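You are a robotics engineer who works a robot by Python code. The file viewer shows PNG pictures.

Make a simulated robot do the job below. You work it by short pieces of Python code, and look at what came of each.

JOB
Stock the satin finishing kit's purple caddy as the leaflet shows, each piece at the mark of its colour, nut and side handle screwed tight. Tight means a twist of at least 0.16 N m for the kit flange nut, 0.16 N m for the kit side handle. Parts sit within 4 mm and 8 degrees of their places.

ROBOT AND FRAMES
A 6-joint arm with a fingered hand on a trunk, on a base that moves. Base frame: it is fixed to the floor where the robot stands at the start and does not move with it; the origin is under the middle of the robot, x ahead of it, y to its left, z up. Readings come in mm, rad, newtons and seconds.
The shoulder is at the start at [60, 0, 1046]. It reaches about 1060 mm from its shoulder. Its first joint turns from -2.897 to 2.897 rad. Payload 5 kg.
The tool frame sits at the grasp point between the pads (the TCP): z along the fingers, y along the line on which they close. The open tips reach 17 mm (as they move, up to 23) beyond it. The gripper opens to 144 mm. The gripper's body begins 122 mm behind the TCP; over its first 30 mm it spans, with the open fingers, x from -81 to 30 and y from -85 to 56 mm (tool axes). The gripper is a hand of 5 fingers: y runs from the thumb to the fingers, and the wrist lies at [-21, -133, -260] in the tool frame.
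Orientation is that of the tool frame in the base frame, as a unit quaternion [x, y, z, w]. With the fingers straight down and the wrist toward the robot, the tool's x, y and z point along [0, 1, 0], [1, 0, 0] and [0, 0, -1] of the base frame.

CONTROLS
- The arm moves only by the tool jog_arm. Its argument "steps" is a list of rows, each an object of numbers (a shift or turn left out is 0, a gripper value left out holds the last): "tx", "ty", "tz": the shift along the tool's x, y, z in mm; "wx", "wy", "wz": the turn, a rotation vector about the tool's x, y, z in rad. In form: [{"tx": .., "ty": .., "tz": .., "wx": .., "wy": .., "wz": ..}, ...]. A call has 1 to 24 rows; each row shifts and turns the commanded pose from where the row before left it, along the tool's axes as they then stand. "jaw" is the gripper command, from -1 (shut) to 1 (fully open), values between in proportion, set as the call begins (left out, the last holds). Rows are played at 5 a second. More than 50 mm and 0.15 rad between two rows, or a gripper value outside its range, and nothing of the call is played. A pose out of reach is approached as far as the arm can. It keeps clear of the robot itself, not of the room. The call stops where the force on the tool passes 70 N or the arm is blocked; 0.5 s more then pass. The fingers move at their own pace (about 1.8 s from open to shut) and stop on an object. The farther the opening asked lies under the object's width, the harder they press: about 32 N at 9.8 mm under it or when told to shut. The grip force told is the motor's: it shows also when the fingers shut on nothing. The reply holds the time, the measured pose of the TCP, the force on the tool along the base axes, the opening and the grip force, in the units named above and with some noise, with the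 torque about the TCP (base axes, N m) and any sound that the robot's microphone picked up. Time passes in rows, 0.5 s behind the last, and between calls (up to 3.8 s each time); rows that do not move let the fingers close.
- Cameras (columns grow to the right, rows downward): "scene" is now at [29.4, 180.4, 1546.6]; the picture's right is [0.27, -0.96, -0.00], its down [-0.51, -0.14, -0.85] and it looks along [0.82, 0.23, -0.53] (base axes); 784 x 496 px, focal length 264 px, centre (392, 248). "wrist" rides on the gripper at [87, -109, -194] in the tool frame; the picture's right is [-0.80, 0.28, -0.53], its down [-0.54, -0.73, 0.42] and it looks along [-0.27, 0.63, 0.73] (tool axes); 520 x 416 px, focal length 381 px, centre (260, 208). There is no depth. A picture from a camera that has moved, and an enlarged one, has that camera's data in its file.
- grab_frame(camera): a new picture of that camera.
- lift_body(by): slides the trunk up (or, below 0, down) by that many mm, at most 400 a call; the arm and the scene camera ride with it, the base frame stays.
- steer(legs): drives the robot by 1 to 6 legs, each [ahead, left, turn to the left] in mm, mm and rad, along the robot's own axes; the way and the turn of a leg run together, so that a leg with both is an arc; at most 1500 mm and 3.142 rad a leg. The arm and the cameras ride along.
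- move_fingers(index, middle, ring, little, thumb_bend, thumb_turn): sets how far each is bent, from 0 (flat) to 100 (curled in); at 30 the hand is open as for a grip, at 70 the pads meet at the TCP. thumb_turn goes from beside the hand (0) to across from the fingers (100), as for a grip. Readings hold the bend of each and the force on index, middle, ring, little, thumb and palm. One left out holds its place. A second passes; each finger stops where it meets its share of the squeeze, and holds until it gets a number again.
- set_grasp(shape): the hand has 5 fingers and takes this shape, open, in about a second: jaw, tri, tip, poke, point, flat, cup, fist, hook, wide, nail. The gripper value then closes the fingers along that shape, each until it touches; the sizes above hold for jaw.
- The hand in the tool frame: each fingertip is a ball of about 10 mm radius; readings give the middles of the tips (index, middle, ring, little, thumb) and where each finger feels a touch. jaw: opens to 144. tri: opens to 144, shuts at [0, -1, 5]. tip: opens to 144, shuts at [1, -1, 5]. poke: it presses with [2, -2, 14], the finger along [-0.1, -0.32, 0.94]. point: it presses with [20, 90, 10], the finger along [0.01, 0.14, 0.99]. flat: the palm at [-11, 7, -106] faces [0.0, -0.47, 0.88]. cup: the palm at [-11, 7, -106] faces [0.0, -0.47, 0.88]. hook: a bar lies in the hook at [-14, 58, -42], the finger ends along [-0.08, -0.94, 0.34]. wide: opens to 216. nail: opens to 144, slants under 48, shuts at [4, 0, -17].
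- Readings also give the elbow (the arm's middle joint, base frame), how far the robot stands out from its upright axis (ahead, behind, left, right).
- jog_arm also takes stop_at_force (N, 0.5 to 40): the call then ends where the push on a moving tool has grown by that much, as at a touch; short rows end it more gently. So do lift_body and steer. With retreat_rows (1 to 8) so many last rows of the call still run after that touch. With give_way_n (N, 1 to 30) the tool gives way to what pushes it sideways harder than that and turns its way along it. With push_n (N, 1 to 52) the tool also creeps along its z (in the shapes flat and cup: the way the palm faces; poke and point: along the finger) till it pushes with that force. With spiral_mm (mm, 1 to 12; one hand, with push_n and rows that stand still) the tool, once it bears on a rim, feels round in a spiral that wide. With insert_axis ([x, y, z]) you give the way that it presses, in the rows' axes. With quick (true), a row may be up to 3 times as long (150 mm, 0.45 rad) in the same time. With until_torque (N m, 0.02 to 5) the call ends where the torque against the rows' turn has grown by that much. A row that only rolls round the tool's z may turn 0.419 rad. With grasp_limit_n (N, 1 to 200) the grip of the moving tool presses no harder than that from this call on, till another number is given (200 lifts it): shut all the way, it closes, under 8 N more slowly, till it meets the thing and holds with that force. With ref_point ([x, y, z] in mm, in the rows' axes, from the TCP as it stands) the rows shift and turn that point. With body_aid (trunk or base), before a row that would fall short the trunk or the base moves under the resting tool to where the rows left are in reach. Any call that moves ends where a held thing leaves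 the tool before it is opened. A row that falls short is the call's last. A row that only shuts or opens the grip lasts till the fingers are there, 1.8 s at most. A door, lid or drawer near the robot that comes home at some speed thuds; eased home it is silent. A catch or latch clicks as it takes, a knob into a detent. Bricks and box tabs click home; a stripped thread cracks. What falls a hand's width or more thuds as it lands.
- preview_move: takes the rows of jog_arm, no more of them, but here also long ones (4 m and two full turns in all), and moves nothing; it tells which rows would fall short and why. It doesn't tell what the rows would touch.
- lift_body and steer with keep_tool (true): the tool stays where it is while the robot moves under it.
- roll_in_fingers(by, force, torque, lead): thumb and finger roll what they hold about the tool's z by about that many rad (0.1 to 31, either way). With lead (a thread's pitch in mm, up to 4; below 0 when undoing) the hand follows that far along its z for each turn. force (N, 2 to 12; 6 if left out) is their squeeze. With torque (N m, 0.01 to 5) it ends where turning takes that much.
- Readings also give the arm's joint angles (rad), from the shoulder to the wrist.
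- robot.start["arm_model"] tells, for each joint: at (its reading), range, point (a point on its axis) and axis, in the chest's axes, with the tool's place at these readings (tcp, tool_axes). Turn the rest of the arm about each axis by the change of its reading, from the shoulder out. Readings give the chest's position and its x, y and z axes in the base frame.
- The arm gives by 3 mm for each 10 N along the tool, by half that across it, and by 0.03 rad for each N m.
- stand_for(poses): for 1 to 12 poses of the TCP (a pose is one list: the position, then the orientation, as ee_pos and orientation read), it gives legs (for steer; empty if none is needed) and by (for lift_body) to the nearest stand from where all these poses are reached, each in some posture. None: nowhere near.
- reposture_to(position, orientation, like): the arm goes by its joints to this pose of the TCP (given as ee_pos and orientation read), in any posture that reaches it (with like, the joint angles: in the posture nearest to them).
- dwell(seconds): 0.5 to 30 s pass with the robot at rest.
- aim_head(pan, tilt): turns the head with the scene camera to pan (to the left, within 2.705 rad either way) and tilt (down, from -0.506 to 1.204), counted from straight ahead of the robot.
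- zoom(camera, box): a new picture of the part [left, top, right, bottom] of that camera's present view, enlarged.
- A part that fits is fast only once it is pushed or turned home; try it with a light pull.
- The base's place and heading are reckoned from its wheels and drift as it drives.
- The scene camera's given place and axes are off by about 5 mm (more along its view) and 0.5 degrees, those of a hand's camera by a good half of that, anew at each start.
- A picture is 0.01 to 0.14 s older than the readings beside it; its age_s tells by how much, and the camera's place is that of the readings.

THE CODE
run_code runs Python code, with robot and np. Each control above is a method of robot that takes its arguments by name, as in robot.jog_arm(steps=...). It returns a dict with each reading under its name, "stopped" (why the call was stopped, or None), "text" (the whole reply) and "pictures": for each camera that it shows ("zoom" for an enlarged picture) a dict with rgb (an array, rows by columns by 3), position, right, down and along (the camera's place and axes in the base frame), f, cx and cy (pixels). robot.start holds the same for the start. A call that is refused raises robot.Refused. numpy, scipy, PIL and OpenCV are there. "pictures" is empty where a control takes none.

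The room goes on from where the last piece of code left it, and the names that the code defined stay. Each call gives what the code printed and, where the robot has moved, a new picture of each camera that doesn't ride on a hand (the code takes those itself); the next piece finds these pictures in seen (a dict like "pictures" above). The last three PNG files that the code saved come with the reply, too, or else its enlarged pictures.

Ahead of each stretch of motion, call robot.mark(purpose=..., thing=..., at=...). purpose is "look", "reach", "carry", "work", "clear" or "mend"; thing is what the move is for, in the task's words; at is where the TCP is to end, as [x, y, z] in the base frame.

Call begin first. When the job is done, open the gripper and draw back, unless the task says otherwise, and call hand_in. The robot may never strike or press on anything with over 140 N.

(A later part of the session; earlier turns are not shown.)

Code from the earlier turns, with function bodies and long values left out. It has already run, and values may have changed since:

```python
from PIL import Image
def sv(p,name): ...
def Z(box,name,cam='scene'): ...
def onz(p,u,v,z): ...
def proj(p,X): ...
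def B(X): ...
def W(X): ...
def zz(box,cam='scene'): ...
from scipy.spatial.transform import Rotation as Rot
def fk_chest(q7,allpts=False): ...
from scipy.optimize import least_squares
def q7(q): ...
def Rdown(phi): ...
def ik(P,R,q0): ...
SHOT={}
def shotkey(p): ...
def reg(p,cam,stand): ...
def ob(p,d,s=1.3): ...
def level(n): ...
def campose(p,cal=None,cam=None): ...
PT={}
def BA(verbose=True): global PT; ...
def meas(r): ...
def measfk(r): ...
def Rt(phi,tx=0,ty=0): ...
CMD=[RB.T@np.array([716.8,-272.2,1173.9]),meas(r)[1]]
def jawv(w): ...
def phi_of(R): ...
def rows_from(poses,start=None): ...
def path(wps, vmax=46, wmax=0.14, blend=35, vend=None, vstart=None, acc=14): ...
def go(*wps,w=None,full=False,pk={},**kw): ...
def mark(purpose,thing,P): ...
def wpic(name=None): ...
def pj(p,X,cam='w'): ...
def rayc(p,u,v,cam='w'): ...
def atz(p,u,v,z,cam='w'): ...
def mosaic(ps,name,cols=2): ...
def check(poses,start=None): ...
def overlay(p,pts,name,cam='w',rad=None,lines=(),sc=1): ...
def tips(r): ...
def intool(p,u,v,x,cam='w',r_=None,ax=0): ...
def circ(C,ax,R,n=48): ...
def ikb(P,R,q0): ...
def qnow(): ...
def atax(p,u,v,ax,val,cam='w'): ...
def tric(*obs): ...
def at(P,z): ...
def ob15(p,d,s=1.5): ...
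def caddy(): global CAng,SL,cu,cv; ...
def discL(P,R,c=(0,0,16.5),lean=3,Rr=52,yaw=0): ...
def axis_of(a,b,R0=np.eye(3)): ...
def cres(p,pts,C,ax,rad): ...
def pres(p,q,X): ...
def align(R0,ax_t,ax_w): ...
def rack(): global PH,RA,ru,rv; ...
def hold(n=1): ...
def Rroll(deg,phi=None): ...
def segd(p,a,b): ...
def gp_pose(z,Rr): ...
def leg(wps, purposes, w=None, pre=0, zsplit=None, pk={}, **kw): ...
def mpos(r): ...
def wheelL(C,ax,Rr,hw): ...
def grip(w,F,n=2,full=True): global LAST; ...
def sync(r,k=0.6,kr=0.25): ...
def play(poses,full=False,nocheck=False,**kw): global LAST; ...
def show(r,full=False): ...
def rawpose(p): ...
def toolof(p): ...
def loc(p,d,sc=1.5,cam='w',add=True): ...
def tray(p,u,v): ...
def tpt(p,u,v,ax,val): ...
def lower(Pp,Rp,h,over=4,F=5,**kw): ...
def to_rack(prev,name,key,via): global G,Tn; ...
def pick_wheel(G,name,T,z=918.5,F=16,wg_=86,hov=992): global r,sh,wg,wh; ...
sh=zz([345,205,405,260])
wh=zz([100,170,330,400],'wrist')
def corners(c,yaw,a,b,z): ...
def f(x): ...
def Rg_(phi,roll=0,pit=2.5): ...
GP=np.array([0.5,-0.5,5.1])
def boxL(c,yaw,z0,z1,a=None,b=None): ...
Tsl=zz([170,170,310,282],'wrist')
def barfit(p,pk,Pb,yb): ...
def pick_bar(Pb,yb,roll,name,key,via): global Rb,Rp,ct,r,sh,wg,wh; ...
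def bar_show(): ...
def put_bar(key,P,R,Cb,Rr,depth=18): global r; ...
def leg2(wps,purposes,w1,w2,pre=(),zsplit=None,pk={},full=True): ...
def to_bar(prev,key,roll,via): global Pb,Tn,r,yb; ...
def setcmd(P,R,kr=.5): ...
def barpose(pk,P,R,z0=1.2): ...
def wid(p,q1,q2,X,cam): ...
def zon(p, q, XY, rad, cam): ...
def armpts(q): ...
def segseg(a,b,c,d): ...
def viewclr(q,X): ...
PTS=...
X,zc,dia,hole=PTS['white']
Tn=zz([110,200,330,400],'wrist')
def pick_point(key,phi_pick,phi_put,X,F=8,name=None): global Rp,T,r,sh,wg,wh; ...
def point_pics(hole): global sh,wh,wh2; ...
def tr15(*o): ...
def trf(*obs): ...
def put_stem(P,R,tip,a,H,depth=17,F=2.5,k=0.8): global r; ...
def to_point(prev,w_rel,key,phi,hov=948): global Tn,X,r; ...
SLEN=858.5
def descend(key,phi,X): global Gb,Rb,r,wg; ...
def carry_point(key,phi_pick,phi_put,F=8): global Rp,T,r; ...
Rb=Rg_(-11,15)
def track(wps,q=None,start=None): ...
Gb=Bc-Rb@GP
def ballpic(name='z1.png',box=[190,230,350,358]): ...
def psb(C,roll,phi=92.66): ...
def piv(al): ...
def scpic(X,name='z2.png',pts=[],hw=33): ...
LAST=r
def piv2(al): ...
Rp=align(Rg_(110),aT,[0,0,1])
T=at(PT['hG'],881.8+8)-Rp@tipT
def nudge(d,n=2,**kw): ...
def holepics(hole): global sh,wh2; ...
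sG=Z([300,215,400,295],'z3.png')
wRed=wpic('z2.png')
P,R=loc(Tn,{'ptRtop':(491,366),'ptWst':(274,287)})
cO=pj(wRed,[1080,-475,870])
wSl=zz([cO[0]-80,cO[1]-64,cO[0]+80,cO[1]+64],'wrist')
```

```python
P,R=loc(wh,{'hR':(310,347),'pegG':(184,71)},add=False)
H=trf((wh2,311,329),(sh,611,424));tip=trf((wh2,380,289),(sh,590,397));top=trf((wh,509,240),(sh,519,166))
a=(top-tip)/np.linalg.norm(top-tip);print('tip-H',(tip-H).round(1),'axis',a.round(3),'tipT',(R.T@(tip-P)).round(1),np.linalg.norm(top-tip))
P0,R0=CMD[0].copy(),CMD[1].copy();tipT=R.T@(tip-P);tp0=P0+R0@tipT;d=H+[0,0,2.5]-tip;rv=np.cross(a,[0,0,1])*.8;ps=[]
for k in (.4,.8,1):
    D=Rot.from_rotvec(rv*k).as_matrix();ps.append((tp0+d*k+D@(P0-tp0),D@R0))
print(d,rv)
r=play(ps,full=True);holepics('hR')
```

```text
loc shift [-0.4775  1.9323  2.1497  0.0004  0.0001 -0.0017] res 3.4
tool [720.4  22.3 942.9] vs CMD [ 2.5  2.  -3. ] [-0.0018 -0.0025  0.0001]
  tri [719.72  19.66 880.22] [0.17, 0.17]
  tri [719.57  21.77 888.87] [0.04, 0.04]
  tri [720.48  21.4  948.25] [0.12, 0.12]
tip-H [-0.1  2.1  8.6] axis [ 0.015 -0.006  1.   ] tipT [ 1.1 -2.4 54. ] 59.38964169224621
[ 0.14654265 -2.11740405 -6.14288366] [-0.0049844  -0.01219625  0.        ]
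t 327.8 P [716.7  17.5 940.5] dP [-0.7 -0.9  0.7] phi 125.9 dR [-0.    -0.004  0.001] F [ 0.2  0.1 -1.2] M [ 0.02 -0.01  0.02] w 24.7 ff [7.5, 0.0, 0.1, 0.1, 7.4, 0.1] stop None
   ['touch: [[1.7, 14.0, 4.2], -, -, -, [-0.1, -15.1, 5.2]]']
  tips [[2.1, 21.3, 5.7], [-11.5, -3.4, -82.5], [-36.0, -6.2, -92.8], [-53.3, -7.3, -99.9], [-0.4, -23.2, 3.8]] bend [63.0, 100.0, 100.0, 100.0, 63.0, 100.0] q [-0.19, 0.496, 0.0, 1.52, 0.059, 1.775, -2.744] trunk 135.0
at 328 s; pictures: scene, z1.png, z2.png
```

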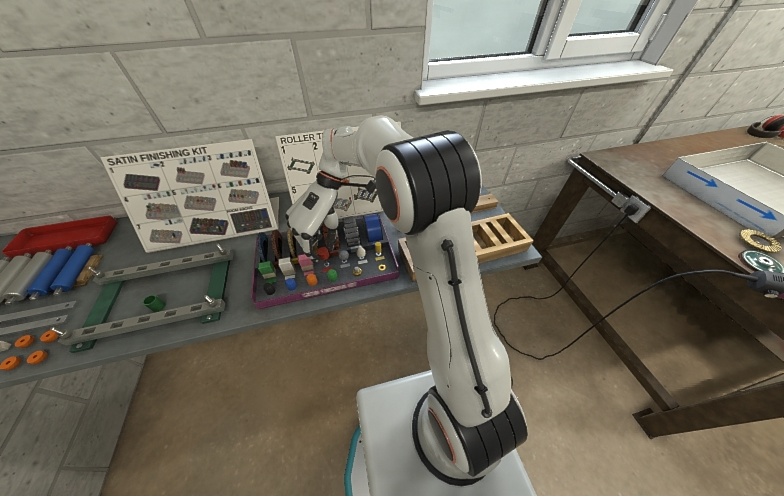

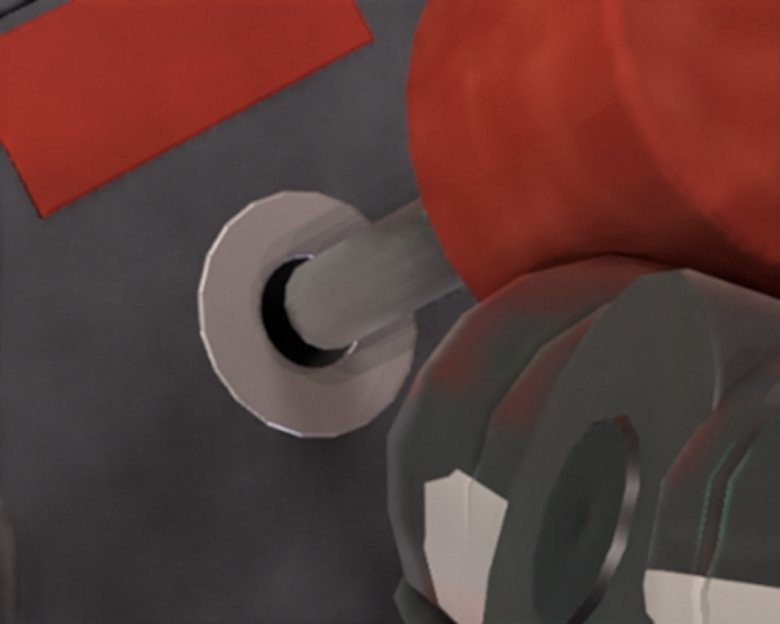

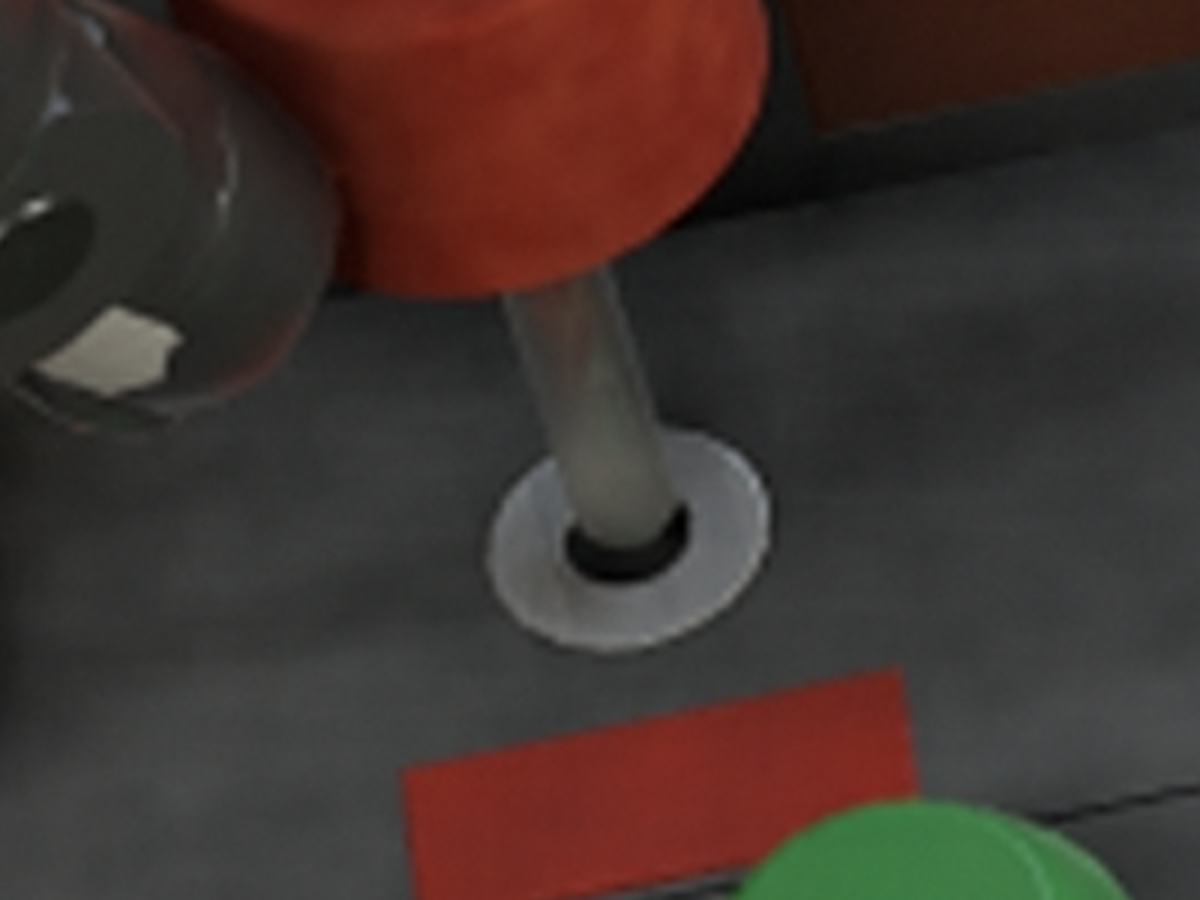

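```python
P0,R0=CMD[0].copy(),CMD[1].copy()
r=play([(P0-[0,0,dz],R0) for dz in (1,2,3,4.2,6,8.5,11.5,14.5,17,19)],stop_at_force=2,full=True)
holepics('hR');sv(sh,'z3.png')
```

```text
t 330.1 P [715.7  17.9 922.6] dP [-1.6 -0.6  1.8] phi 125.9 dR [-0.    -0.004  0.001] F [-0.1  0.  -0.9] M [ 0.01 -0.02  0.01] w 25.9 ff [7.4, 0.0, 0.1, 0.0, 7.1, 0.1] stop None
   ['touch: [[1.0, 15.2, 4.6], -, -, -, [0.0, -15.3, 4.3]]']
  tips [[2.1, 21.3, 5.7], [-11.5, -3.4, -82.5], [-36.0, -6.2, -92.8], [-53.3, -7.3, -99.9], [0.5, -23.3, 3.8]] bend [63.0, 100.0, 100.0, 100.0, 63.0, 100.0] q [-0.19, 0.513, 0.0, 1.539, 0.08, 1.733, -2.747] trunk 135.0
at 330 s; pictures: scene, z1.png, z2.png, z3.png
```

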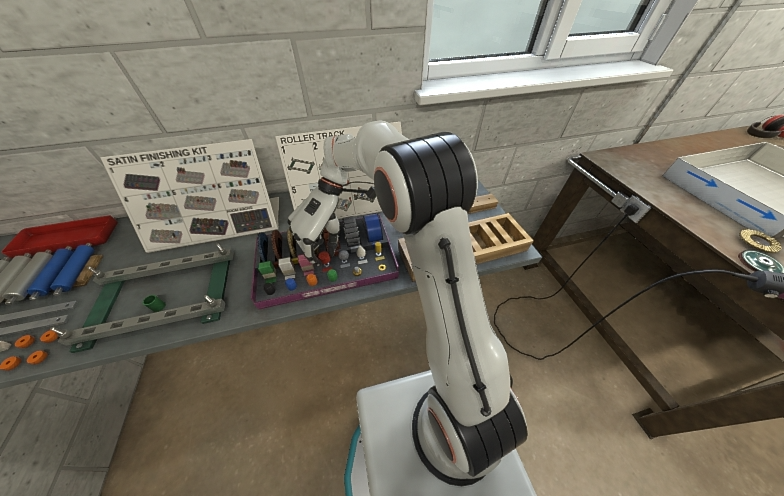

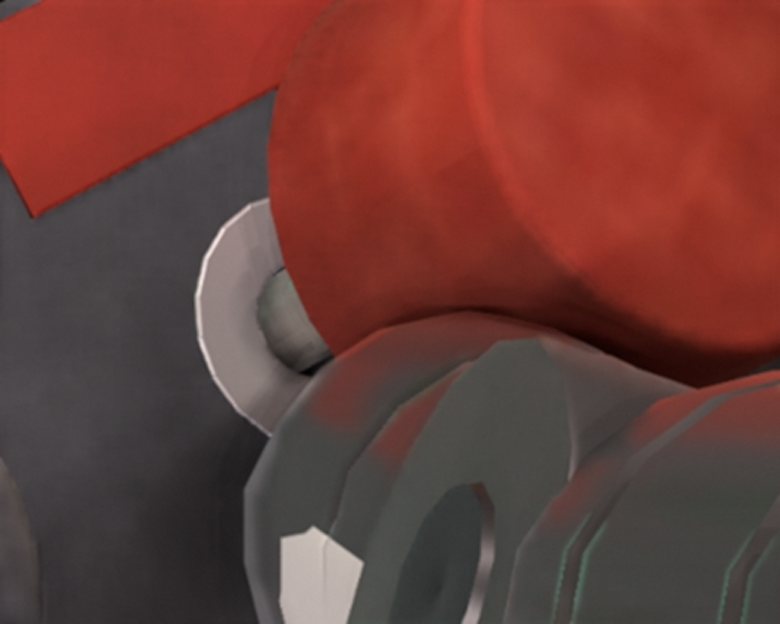

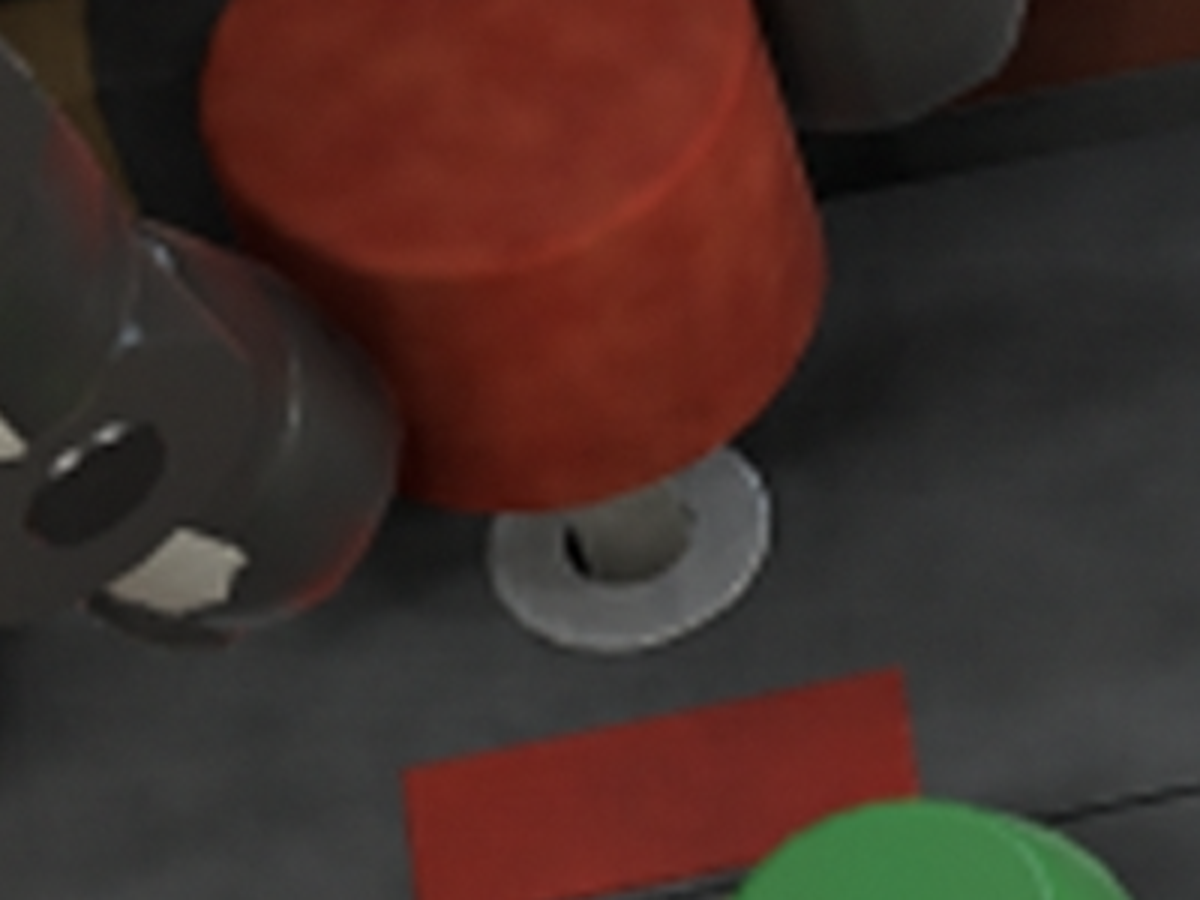

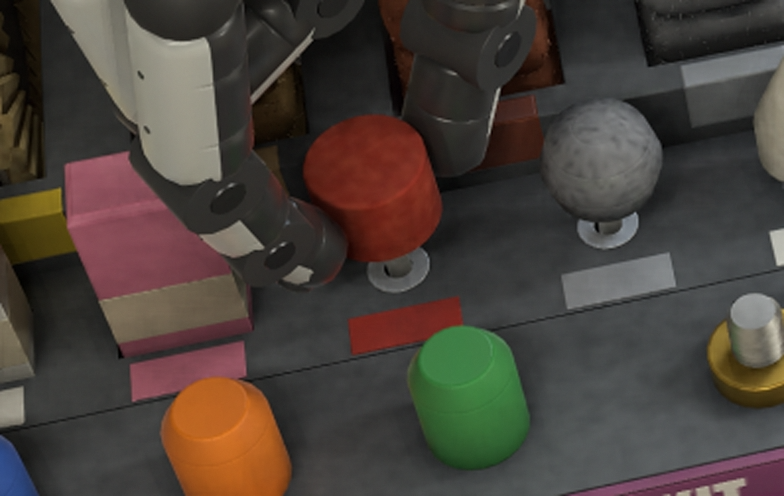

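```python
a_=zz([200,185,265,226]);b_=zz([140,215,205,256]);c_=zz([225,200,280,235])
im=np.vstack([np.hstack([a_['rgb'],b_['rgb']]),np.hstack([c_['rgb'],zz([185,210,240,245])['rgb'][:c_['rgb'].shape[0]]])]) if a_['rgb'].shape==b_['rgb'].shape else a_['rgb']
Image.fromarray(im).save('z1.png')
sGr=Z([90,255,240,350],'z2.png');reg(sGr,'s',1)
sGr2=zz([122,282,188,324]);reg(sGr2,'s',1);overlay(sGr2,[],'z3.png','s',sc=1.5)
```

```text
at 330 s; pictures: z1.png, z2.png, z3.png
```

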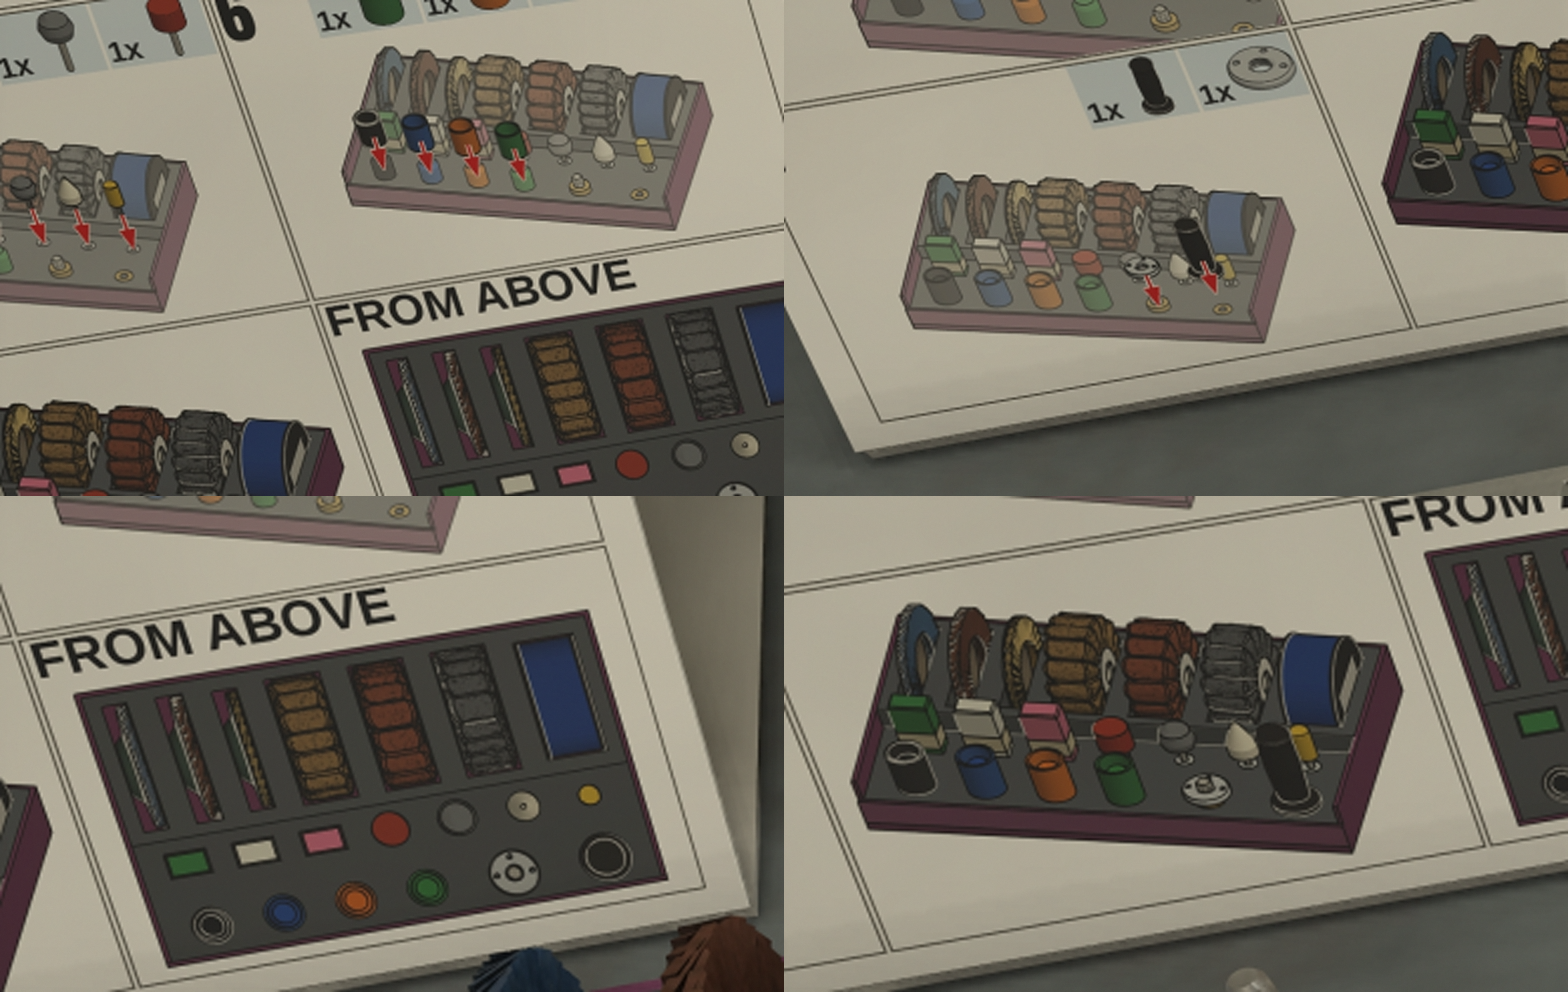

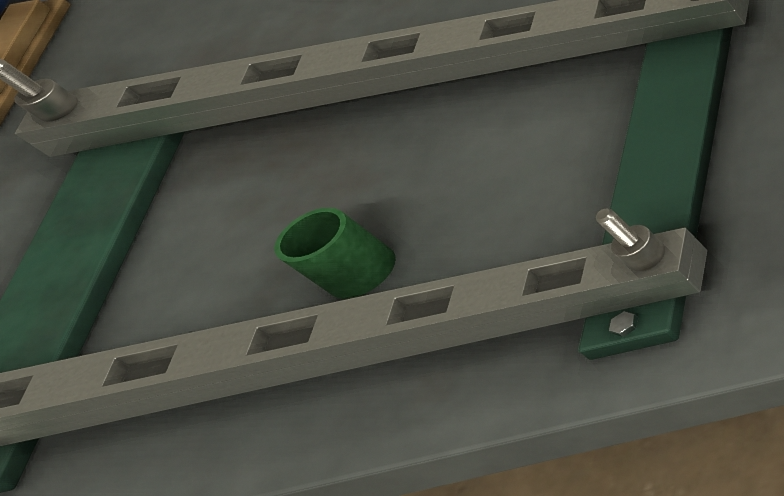

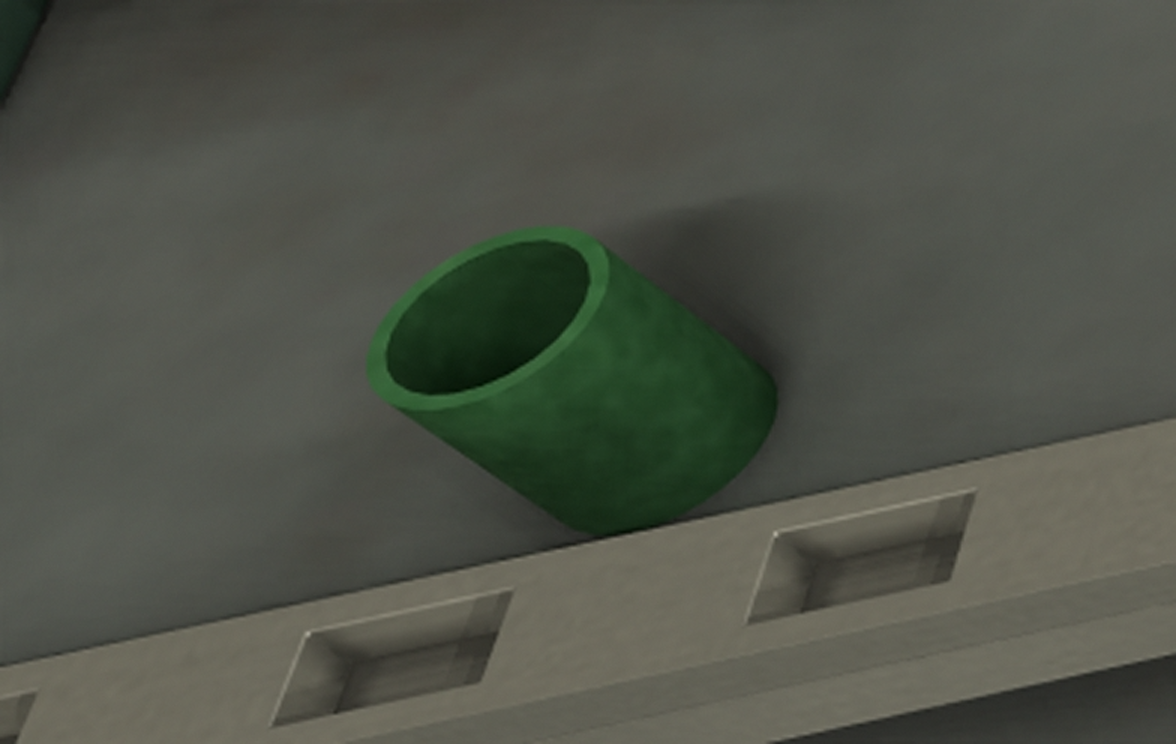

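```python
def cfit(obs,x0,prior=None,zb=848.):
    # obs: (pic,cam,scale,kind,[(u,v)..]); kind t=top outer,i=top inner,b=bottom outer ; x=U,V,ztop,R,Ri
    def f(x):
        e=[]
        for p,cam,sc,kind,pts in obs:
            z=zb if kind=='b' else x[2];Rr=x[4] if kind=='i' else x[3]
            th=np.linspace(0,2*np.pi,181);C=np.array([pj(p,[x[0]+Rr*np.cos(t),x[1]+Rr*np.sin(t),z],cam)*sc for t in th]);c0=C.mean(0)
            px=np.linalg.norm(C-c0,axis=1).max()/Rr
            for u,v in pts:
                q=np.array([u,v]);i=np.argmin(np.linalg.norm((C[1:]+C[:-1])/2-q,axis=1));d=C[i+1]-C[i];n=np.array([d[1],-d[0]])/np.linalg.norm(d)
                if n@(C[i]-c0)<0:n=-n
                e.append((q-C[i])@n/px)
        e+=list((x-np.array(x0))/(np.array(prior) if prior is not None else 100)*.3)
        return np.array(e)
    s=least_squares(f,np.array(x0,float),diff_step=None,x_scale=1.);print(s.x.round(1),'rms',np.sqrt(np.mean(s.fun[:-5]**2)).round(2));return s.x
xg=cfit([(sGr2,'s',1.5,'t',[(367,365),(430,410),(520,385),(590,315),(609,272),(555,227),(480,248),(400,307)]),
 (sGr2,'s',1.5,'i',[(386,355),(440,395),(520,368),(589,280),(545,240),(470,265)]),
 (sGr2,'s',1.5,'b',[(778,400),(750,465),(690,512),(620,537)])],[715,480,888,16.5,14])
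reg(wRed,'w',1);print(shotkey(wSl)==shotkey(Tn))
im=overlay(wSl,[],'z1.png',sc=1.5)
sK=zz([368,203,434,245]);reg(sK,'s',1);print(viewclr(qnow(),PT['slK']))
for n in ['Tsl','Tsl2','Tsl3','Twb','sp']:
    p=globals()[n];print(n,p['rgb'].shape,SHOT.get(shotkey(p)),B(p['position']))
overlay(Tsl,[PT['slO'],PT['slK']],'z2.png',SHOT[shotkey(Tsl)][0],sc=1.5);overlay(sG,[],'z3.png','s',sc=1.5) if shotkey(sG) in SHOT else (reg(sG,'s',1),overlay(sG,[PT[n] for n in ['pegB','pegO','pegG','stud','hH','hR','slK']],'z3.png','s',sc=1.5))
```

```text
[714.3 495.6 888.4  15.7  13.3] rms 0.22
True
[-31, -21, 58, 158, 158]
Tsl (416, 520, 3) ('w', 1) [ 957.5 -253.7 1149.7]
Tsl2 (416, 520, 3) ('w', 1) [ 849.7 -423.9 1121.2]
Tsl3 (416, 520, 3) ('w', 1) [ 850.6 -513.1 1075.1]
Twb (416, 520, 3) ('w', 1) [ 849.7 -423.9 1121.2]
sp (496, 784, 3) ('s', 1) [ 192.9  -53.6 1520.6]
at 330 s; pictures: z1.png, z2.png, z3.png
```

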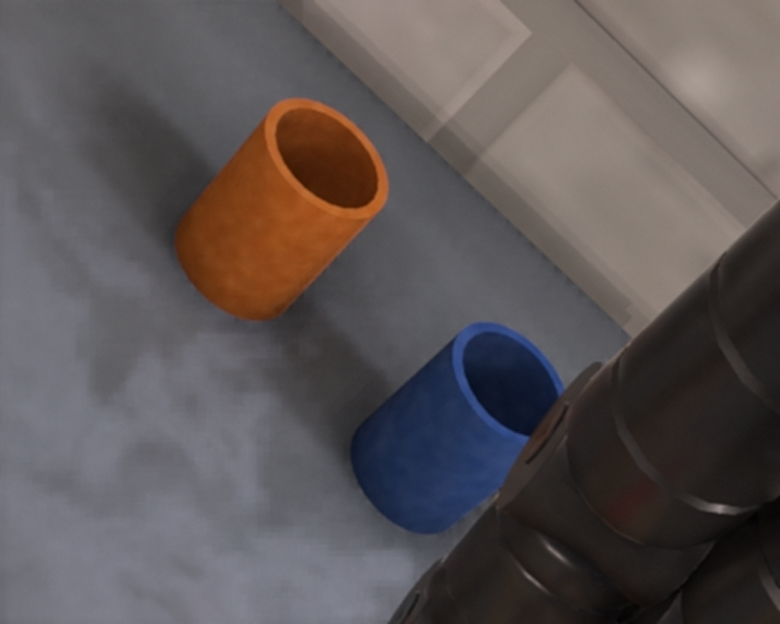

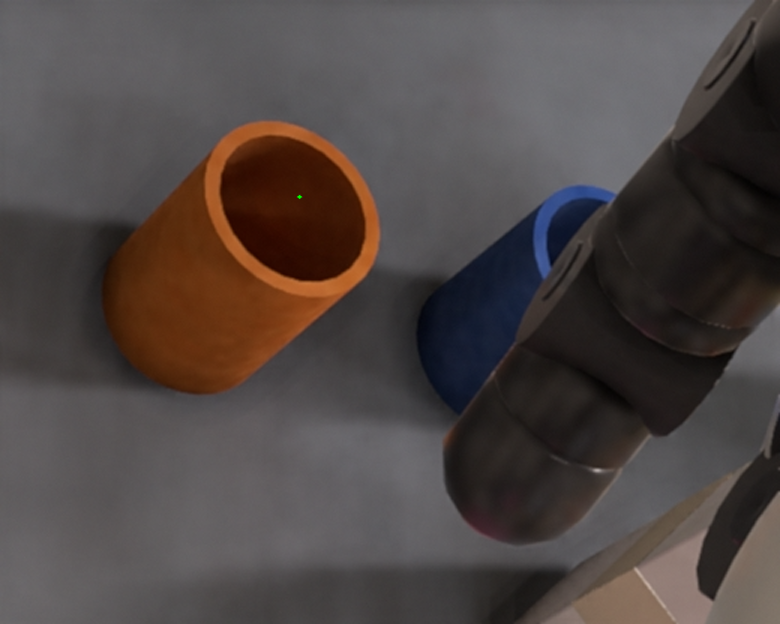

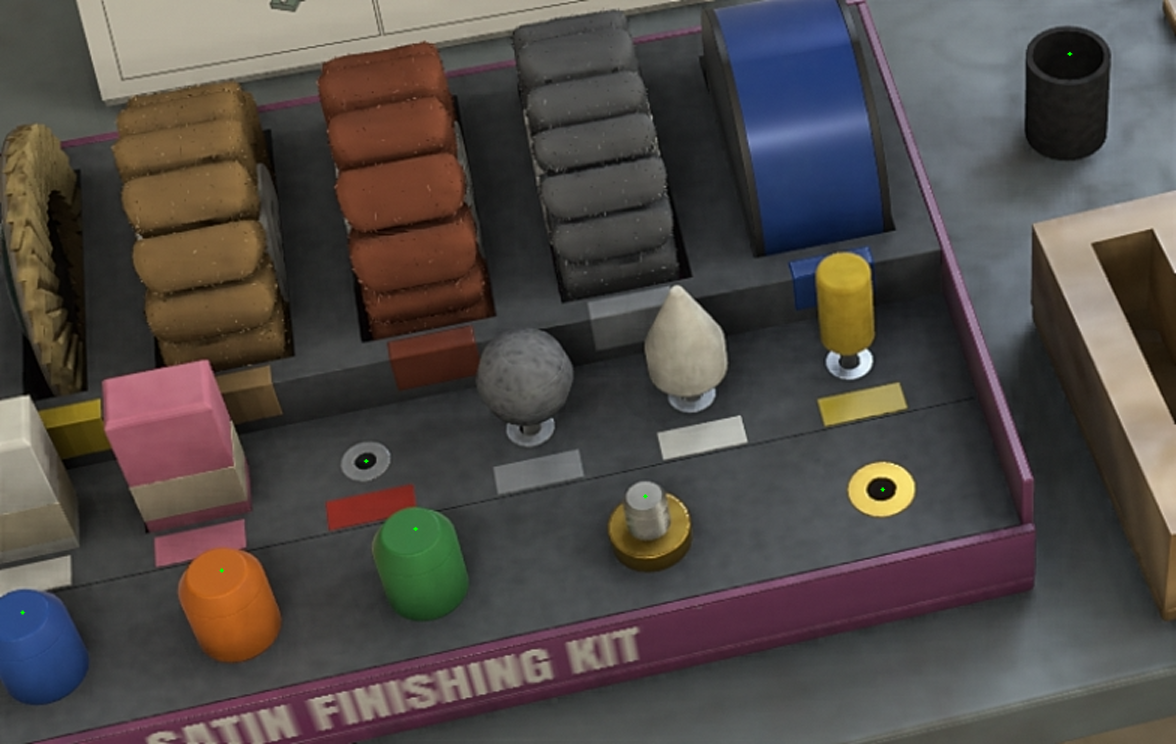

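```python
xo=cfit([(wSl,'w',1.5,'t',[(264,128),(298,98),(350,119),(388,185),(358,219),(300,190)]),(wSl,'w',1.5,'i',[(275,130),(300,107),(378,185),(352,208)]),(wSl,'w',1.5,'b',[(176,243),(195,287),(255,320)]),
 (Tsl,'w',1.5,'t',[(205,185),(268,121),(350,160),(380,232),(318,297),(240,265)]),(Tsl,'w',1.5,'i',[(220,190),(272,136),(365,228),(315,281)]),(Tsl,'w',1.5,'b',[(102,292),(130,365),(200,394)])],[1086,-443,888,16,13.3])
xb=cfit([(wSl,'w',1.5,'t',[(452,352),(486,322),(530,341),(560,378),(470,403),(510,438)]),(wSl,'w',1.5,'i',[(463,355),(488,331),(500,422)]),(wSl,'w',1.5,'b',[(351,452),(370,500),(425,533)]),
 (Tsl,'w',1.5,'t',[(533,238),(548,199),(585,185)]),(Tsl,'w',1.5,'b',[(417,338),(432,385),(455,412)])],[1075,-505,888,16,13.3])
xk=cfit([(sG,'s',1.5,'t',[(1026,55),(1070,27),(1111,53),(1068,82)]),(sG,'s',1.5,'b',[(1025,133),(1068,160),(1108,135)])],[838,-254,888,16,13.3],prior=[5,5,1,2,1])
print('wall',atz(wSl,432/1.5,140/1.5,848),atz(wSl,630/1.5,335/1.5,848),atz(wSl,283/1.5,5/1.5,848))
SLV={'green':xg,'orange':xo,'blue':xb,'black':xk}
SH=np.array([235,-195,1046.])
for k in ['orange','blue','green']:
    X=SLV[k]
    for phi in (-90,-60,-45,-20,0,20,45,70,90):
        R_=Rg_(phi);G=at(X,877)-R_@GP;wr=G+R_@np.array([-21,-133,-260.]);print(k,phi,wr.round(),[round(np.linalg.norm(wr-SH-[0,0,dz])) for dz in (0,90)])
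```

```text
[1083.6 -441.1  886.6   16.4   13.4] rms 0.46
[1069.2 -503.   887.    16.4   12.8] rms 0.44
[ 837.9 -253.6  888.3   15.8   13.3] rms 0.37
wall [1174.4 -458.5  848. ] [1171.9 -533.9  848. ] [1172.3 -405.8  848. ]
orange -90 [1062. -297. 1136.] [838, 833]
orange -60 [ 993. -327. 1136.] [775, 769]
orange -45 [ 967. -354. 1136.] [754, 749]
orange -20 [ 941. -412. 1136.] [744, 739]
orange 0 [ 940. -463. 1136.] [759, 754]
orange 20 [ 956. -510. 1136.] [792, 787]
orange 45 [ 997. -558. 1136.] [849, 844]
orange 70 [1055. -584. 1136.] [912, 907]
orange 90 [1105. -585. 1136.] [958, 954]
blue -90 [1048. -359. 1136.] [834, 829]
blue -60 [ 979. -389. 1136.] [774, 769]
blue -45 [ 952. -416. 1136.] [756, 751]
blue -20 [ 927. -474. 1136.] [751, 746]
blue 0 [ 925. -525. 1136.] [770, 765]
blue 20 [ 941. -572. 1136.] [806, 801]
blue 45 [ 983. -620. 1136.] [865, 860]
blue 70 [1040. -646. 1136.] [927, 923]
blue 90 [1091. -647. 1136.] [972, 968]
green -90 [ 693.  640. 1136.] [956, 952]
green -60 [ 624.  610. 1136.] [898, 893]
green -45 [ 597.  582. 1136.] [862, 857]
green -20 [ 572.  525. 1136.] [800, 795]
green 0 [ 570.  474. 1136.] [754, 748]
green 20 [ 586.  426. 1136.] [719, 714]
green 45 [ 628.  379. 1136.] [701, 695]
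green 70 [ 685.  353. 1136.] [715, 709]
green 90 [ 736.  352. 1136.] [747, 741]
at 330 s; pictures: none, as the robot has not moved
```

```python
for k in SLV: SLV[k]=np.array([SLV[k][0],SLV[k][1],888.])
ZS=878.
def sl_pics(key):
    global Tn
    X=SLV[key];c_=pj(wpic(),X-[0,0,8]);Tn=zz([c_[0]-65,c_[1]-52,c_[0]+65,c_[1]+52],'wrist');reg(Tn,'w',1)
    overlay(Tn,[X],'z1.png',lines=[circ(X,[0,0,1],15.9),circ(at(X,848),[0,0,1],15.9)],sc=1.5);print((pj(Tn,X)*1.5).round())
def to_sleeve(prev,w_rel,key,phi,via,hov=922,zup=985,**pk):
    global r,Rb,Gb
    X=SLV[key];Rb=Rg_(phi);Gb=at(X,ZS)-Rb@GP;P0,R0=CMD[0].copy(),CMD[1].copy()
    pre=[(P0+[0,0,.5],R0),(P0+[0,0,5],R0)]
    r=leg2([(at(P0,zup),R0)]+via+[(at(Gb,hov),Rb)],[('clear',prev,at(P0,zup)),('reach',key+' sleeve',Gb)],w_rel,50,pre=pre,zsplit=zup-15,pk=dict(dict(blend=45,vstart=15),**pk))
    sl_pics(key)
sync(LAST,.5)
to_sleeve('red mounted point',36,'green',70,[([705,260,1005],Rg_(98)),([712,480,985],Rg_(72))])
sG=Z([270,225,370,295],'z3.png')
```

```text
t 332.2 P [718.2  23.2 978.4] dP [ 1.9 -0.3 -1.4] phi 125.4 dR [ 0.002 -0.006 -0.   ] F [ 0.2  0.3 -0.5] M [-0.01  0.01  0.01] w 35.7 ff [0.1, 0.1, 0.0, 0.1, 0.1, 0.0] stop None
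t 335.3 P [712.8 494.6 920.8] dP [-2.  -1.1 -1.2] phi 70.2 dR [ 0.006  0.001 -0.004] F [ 0.2  0.3 -0.5] M [ 0.01 -0.01  0.01] w 47.6 ff [0.1, 0.1, 0.1, 0.0, 0.1, 0.0] stop None
  tips [[-0.5, 35.0, 6.3], [-12.4, -4.4, -66.2], [-35.7, -9.8, -79.0], [-51.1, -11.2, -88.3], [0.1, -37.0, 4.4]] bend [55.0, 93.0, 95.0, 96.0, 56.0, 100.0] q [-0.887, 0.881, 0.0, 0.939, 0.136, 0.81, -0.754] trunk 135.0
[424. 293.]
at 335 s; pictures: scene, z1.png, z3.png
```

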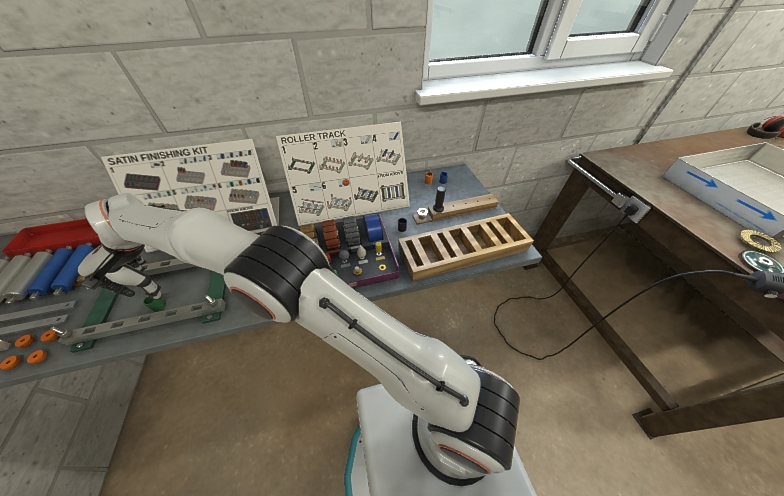

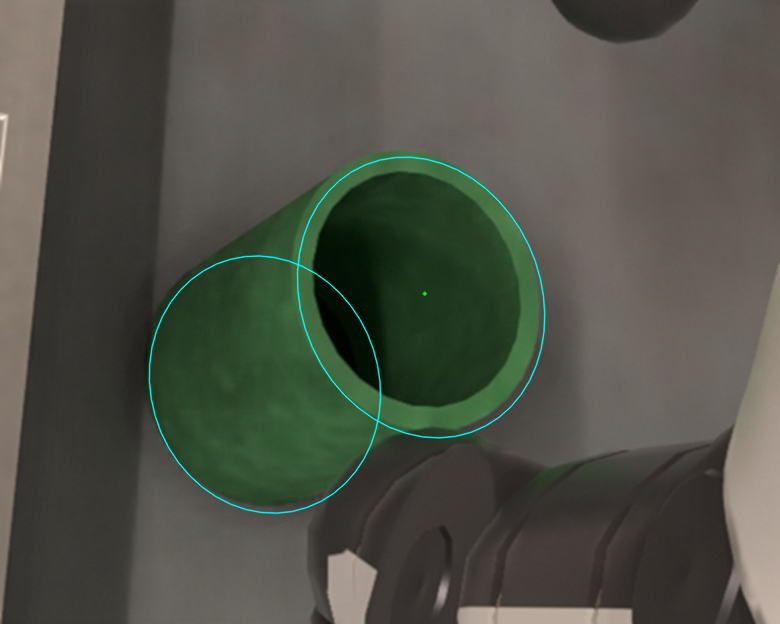

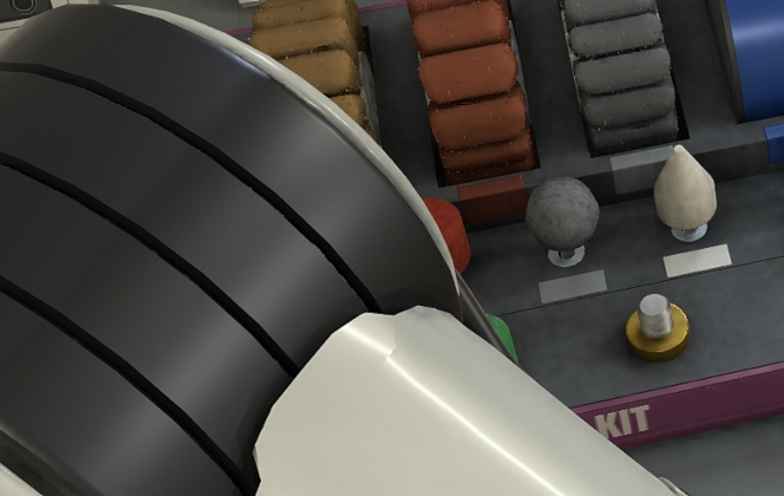

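```python
PEG={'green':'pegG','orange':'pegO','blue':'pegB','black':'pegK'}
def pick_sleeve(key,uv,F=7):
    global r
    PT['sl_'+key]=SLV[key].copy();P,R=loc(Tn,{'sl_'+key:uv},add=False);setcmd(P,R)
    r=go((Gb,Rb),stop_at_force=3,pk=dict(vmax=25,wmax=.06));assert not r['stopped']
    r=grip(18,F);assert r['finger forces'][4]>3
def peg_pics(key):
    global wh,sh
    wh=zz([150,215,330,359],'wrist');reg(wh,'w',1);P,R=toolof(wh);c_=P+R@GP;pg=PT[PEG[key]]
    overlay(wh,[c_+[0,0,10],pg],'z1.png',lines=[circ(c_+[0,0,10],[0,0,1],15.9),circ(c_-[0,0,30],[0,0,1],15.9),circ(at(pg,881.8),[0,0,1],13)],sc=1.5)
    c2=pj(seen['scene'],pg+[0,0,10],'s');sh=zz([c2[0]-33,c2[1]-21,c2[0]+33,c2[1]+21]);reg(sh,'s',1)
    overlay(sh,[c_+[0,0,10],pg],'z2.png','s',lines=[circ(c_+[0,0,10],[0,0,1],15.9),circ(c_-[0,0,30],[0,0,1],15.9),circ(at(pg,881.8),[0,0,1],13)],sc=1.5);print('pinch-peg',(c_-pg).round(1))
def carry_sleeve(key,via,phi=120,**pk):
    global r,Rp,T
    Rp=Rg_(phi);T=at(PT[PEG[key]],909.5+7+30)-Rp@GP
    r=leg(via+[(at(T,990),Rp),(T,Rp)],[('carry',key+' sleeve',T-[0,0,35])],pk=dict(dict(blend=40,vstart=6,acc=11),**pk),full=True)
    peg_pics(key)
pick_sleeve('green',(419,288))
carry_sleeve('green',[(Gb+[0,0,70],Rb),([690,440,1005],Rg_(78)),([660,120,1010],Rg_(110))])
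```

```text
loc shift [ 0.5102  0.4751 -0.0794 -0.0003  0.0003 -0.0001] res 0.1
tool [714.7 495.4 920.5] vs CMD [ 1.1  0.3 -0.8] [ 0.0048  0.0026 -0.0016]
t 337.2 P [716.  496.5 882.6] dP [ 1.2  0.8 -0.5] phi 69.5 dR [-0.002 -0.005  0.008] F [-0.  -0.1  0.6] M [-0.01 -0.03  0.04] w 47.6 ff [0.0, 0.0, 0.0, 0.0, 0.0, 0.0] stop None
t 338.7 P [716.  496.4 882.7] dP [ 1.2  0.7 -0.4] phi 69.5 dR [-0.002 -0.005  0.008] F [ 0.6 -0.2 -0.2] M [0.03 0.03 0.  ] w 26.6 ff [6.6, 0.1, 0.1, 0.0, 6.5, 0.0] stop None
   ['mean force: [-0.11, 0.03, -0.05]', 'touch: [[-0.2, 13.9, 5.2], -, -, -, [0.0, -16.6, 3.9]]']
  tips [[0.4, 21.7, 5.7], [-12.0, -5.0, -77.5], [-34.7, -9.1, -88.4], [-51.0, -8.9, -96.5], [-0.1, -26.0, 4.3]] bend [63.0, 98.0, 100.0, 100.0, 62.0, 100.0] q [-0.888, 0.909, 0.0, 0.983, 0.185, 0.714, -0.757] trunk 135.0
t 342.6 P [663.1   3.9 952.3] dP [-3.2 -0.7  0.7] phi 119.8 dR [-0.    -0.002  0.003] F [-0.3 -0.3  0.1] M [-0.01  0.01  0.  ] w 26.7 ff [6.0, 0.0, 0.1, 0.0, 6.0, 0.0] stop None
   ['touch: [[0.5, 14.3, 5.4], -, -, -, [0.1, -17.4, 5.2]]']
  tips [[0.4, 21.7, 5.7], [-12.6, -4.0, -83.9], [-36.4, -7.3, -92.1], [-51.9, -8.4, -100.1], [-0.1, -26.0, 4.3]] bend [63.0, 100.0, 100.0, 100.0, 62.0, 100.0] q [-0.164, 0.316, 0.0, 1.754, 0.141, 1.676, -2.672] trunk 135.0
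pinch-peg [-0.5  0.6 37.6]
at 343 s; pictures: scene, z1.png, z2.png
```

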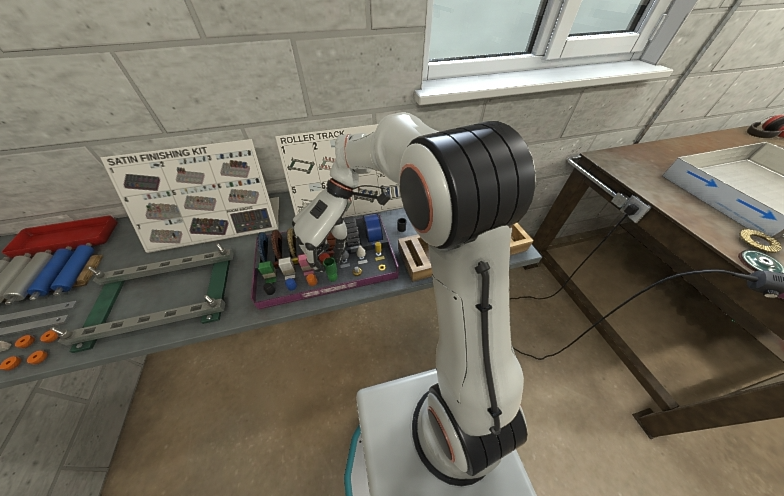

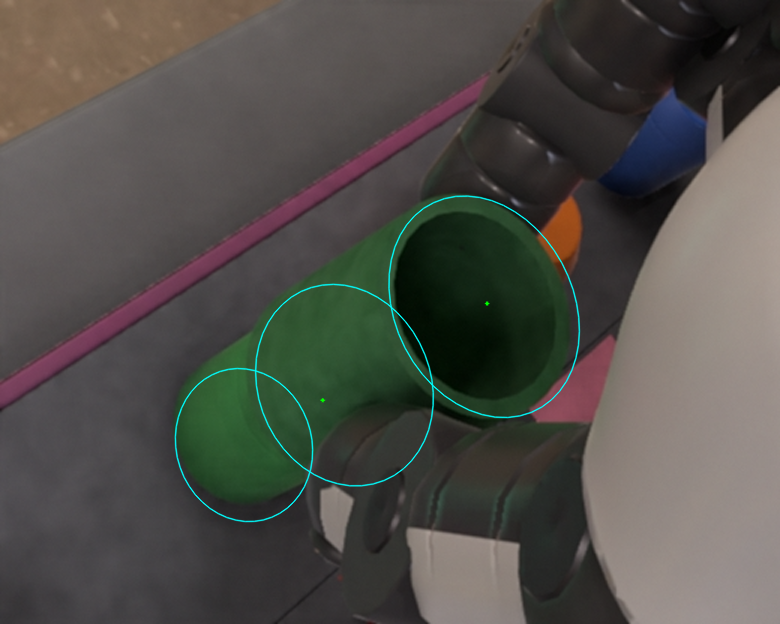

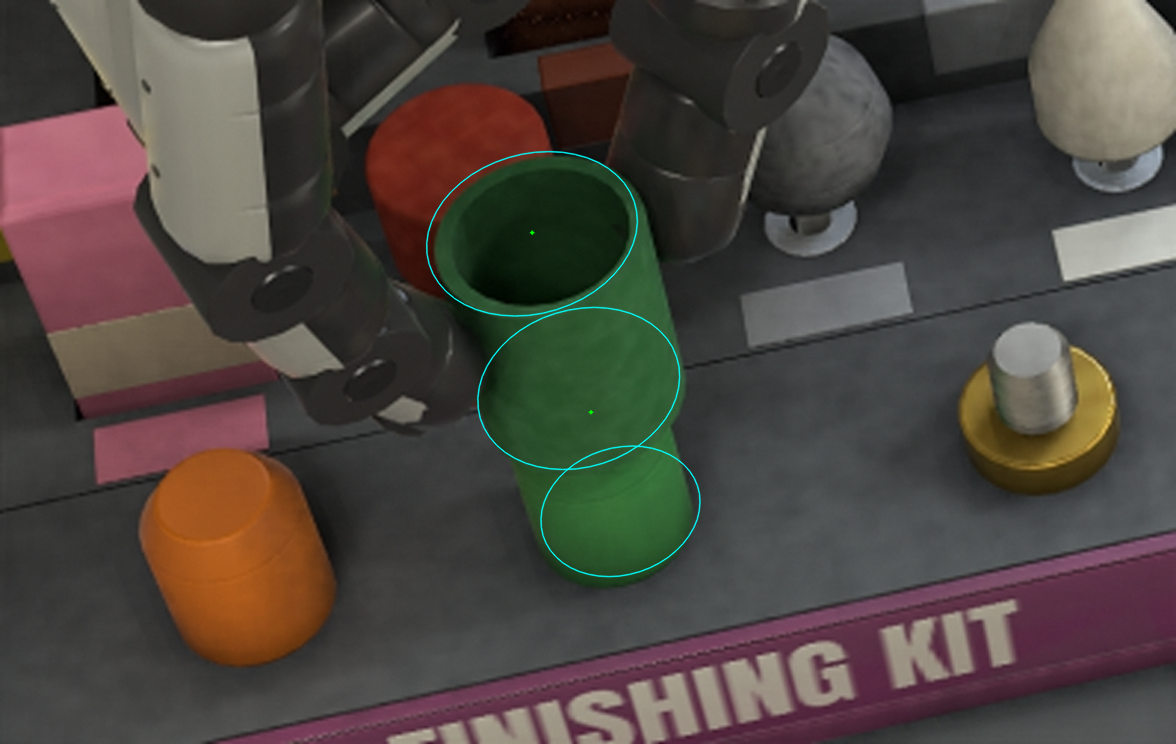

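```python
def peg_off(key,wt,wb,st,sb):
    # wt/st: sleeve top centre in wrist/scene; wb/sb: peg base centre in wrist/scene
    top=trf((wh,*wt),(sh,*st));base=trf((wh,*wb),(sh,*sb));d=base-top;print('offset',d.round(1));return d
d=peg_off('green',(481,307),(241,427),(540,234),(614,519))
print(atz(sh,614/1.5,519/1.5,881.8,'s'),atz(wh,241/1.5,427/1.5,881.8), 'orange',atz(sh,252/1.5,597/1.5,881.8,'s'))
def put_sleeve(d,F=4):
    global r
    P0,R0=CMD[0].copy(),CMD[1].copy();lat=np.array([d[0],d[1],0]);dz=-d[2]-40
    zs=[2,4.5,7,9.5,12,15,19,23,27]+list(np.arange(30,dz+1.6,1.5))
    r=play([(P0+lat*min(1,(i+1)/2)-[0,0,z],R0) for i,z in enumerate(zs)],stop_at_force=F,full=True);print('went',(P0-CMD[0]).round(1),'of',round(dz,1))
put_sleeve(d);peg_pics('green')
```

```text
tri [665.45   3.75 956.62] [0.17, 0.17]
  tri [663.6    4.97 882.69] [0.35, 0.35]
offset [ -1.9   1.2 -73.9]
[664.5   5.3 881.8] [663.5   5.1 881.8] orange [664.3  64.  881.8]
t 345.5 P [662.3   6.7 917. ] dP [-0.3  1.2 -0.5] phi 119.8 dR [ 0.003 -0.002  0.002] F [0.3 0.6 0.7] M [ 0.   -0.02  0.  ] w 26.8 ff [6.3, 0.0, 0.0, 0.0, 6.3, 0.0] stop None
   ['touch: [[-0.2, 14.5, 5.3], -, -, -, [0.3, -17.0, 4.6]]']
  tips [[0.4, 21.7, 5.7], [-12.6, -4.0, -83.9], [-36.4, -7.3, -92.1], [-51.9, -8.4, -100.1], [0.7, -24.6, 3.6]] bend [63.0, 100.0, 100.0, 100.0, 62.0, 100.0] q [-0.168, 0.358, 0.0, 1.791, 0.187, 1.592, -2.681] trunk 135.0
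went [ 1.9 -1.2 34.5] of 33.9
pinch-peg [-1.5  2.4  1.8]
at 345 s; pictures: scene, z1.png, z2.png
```

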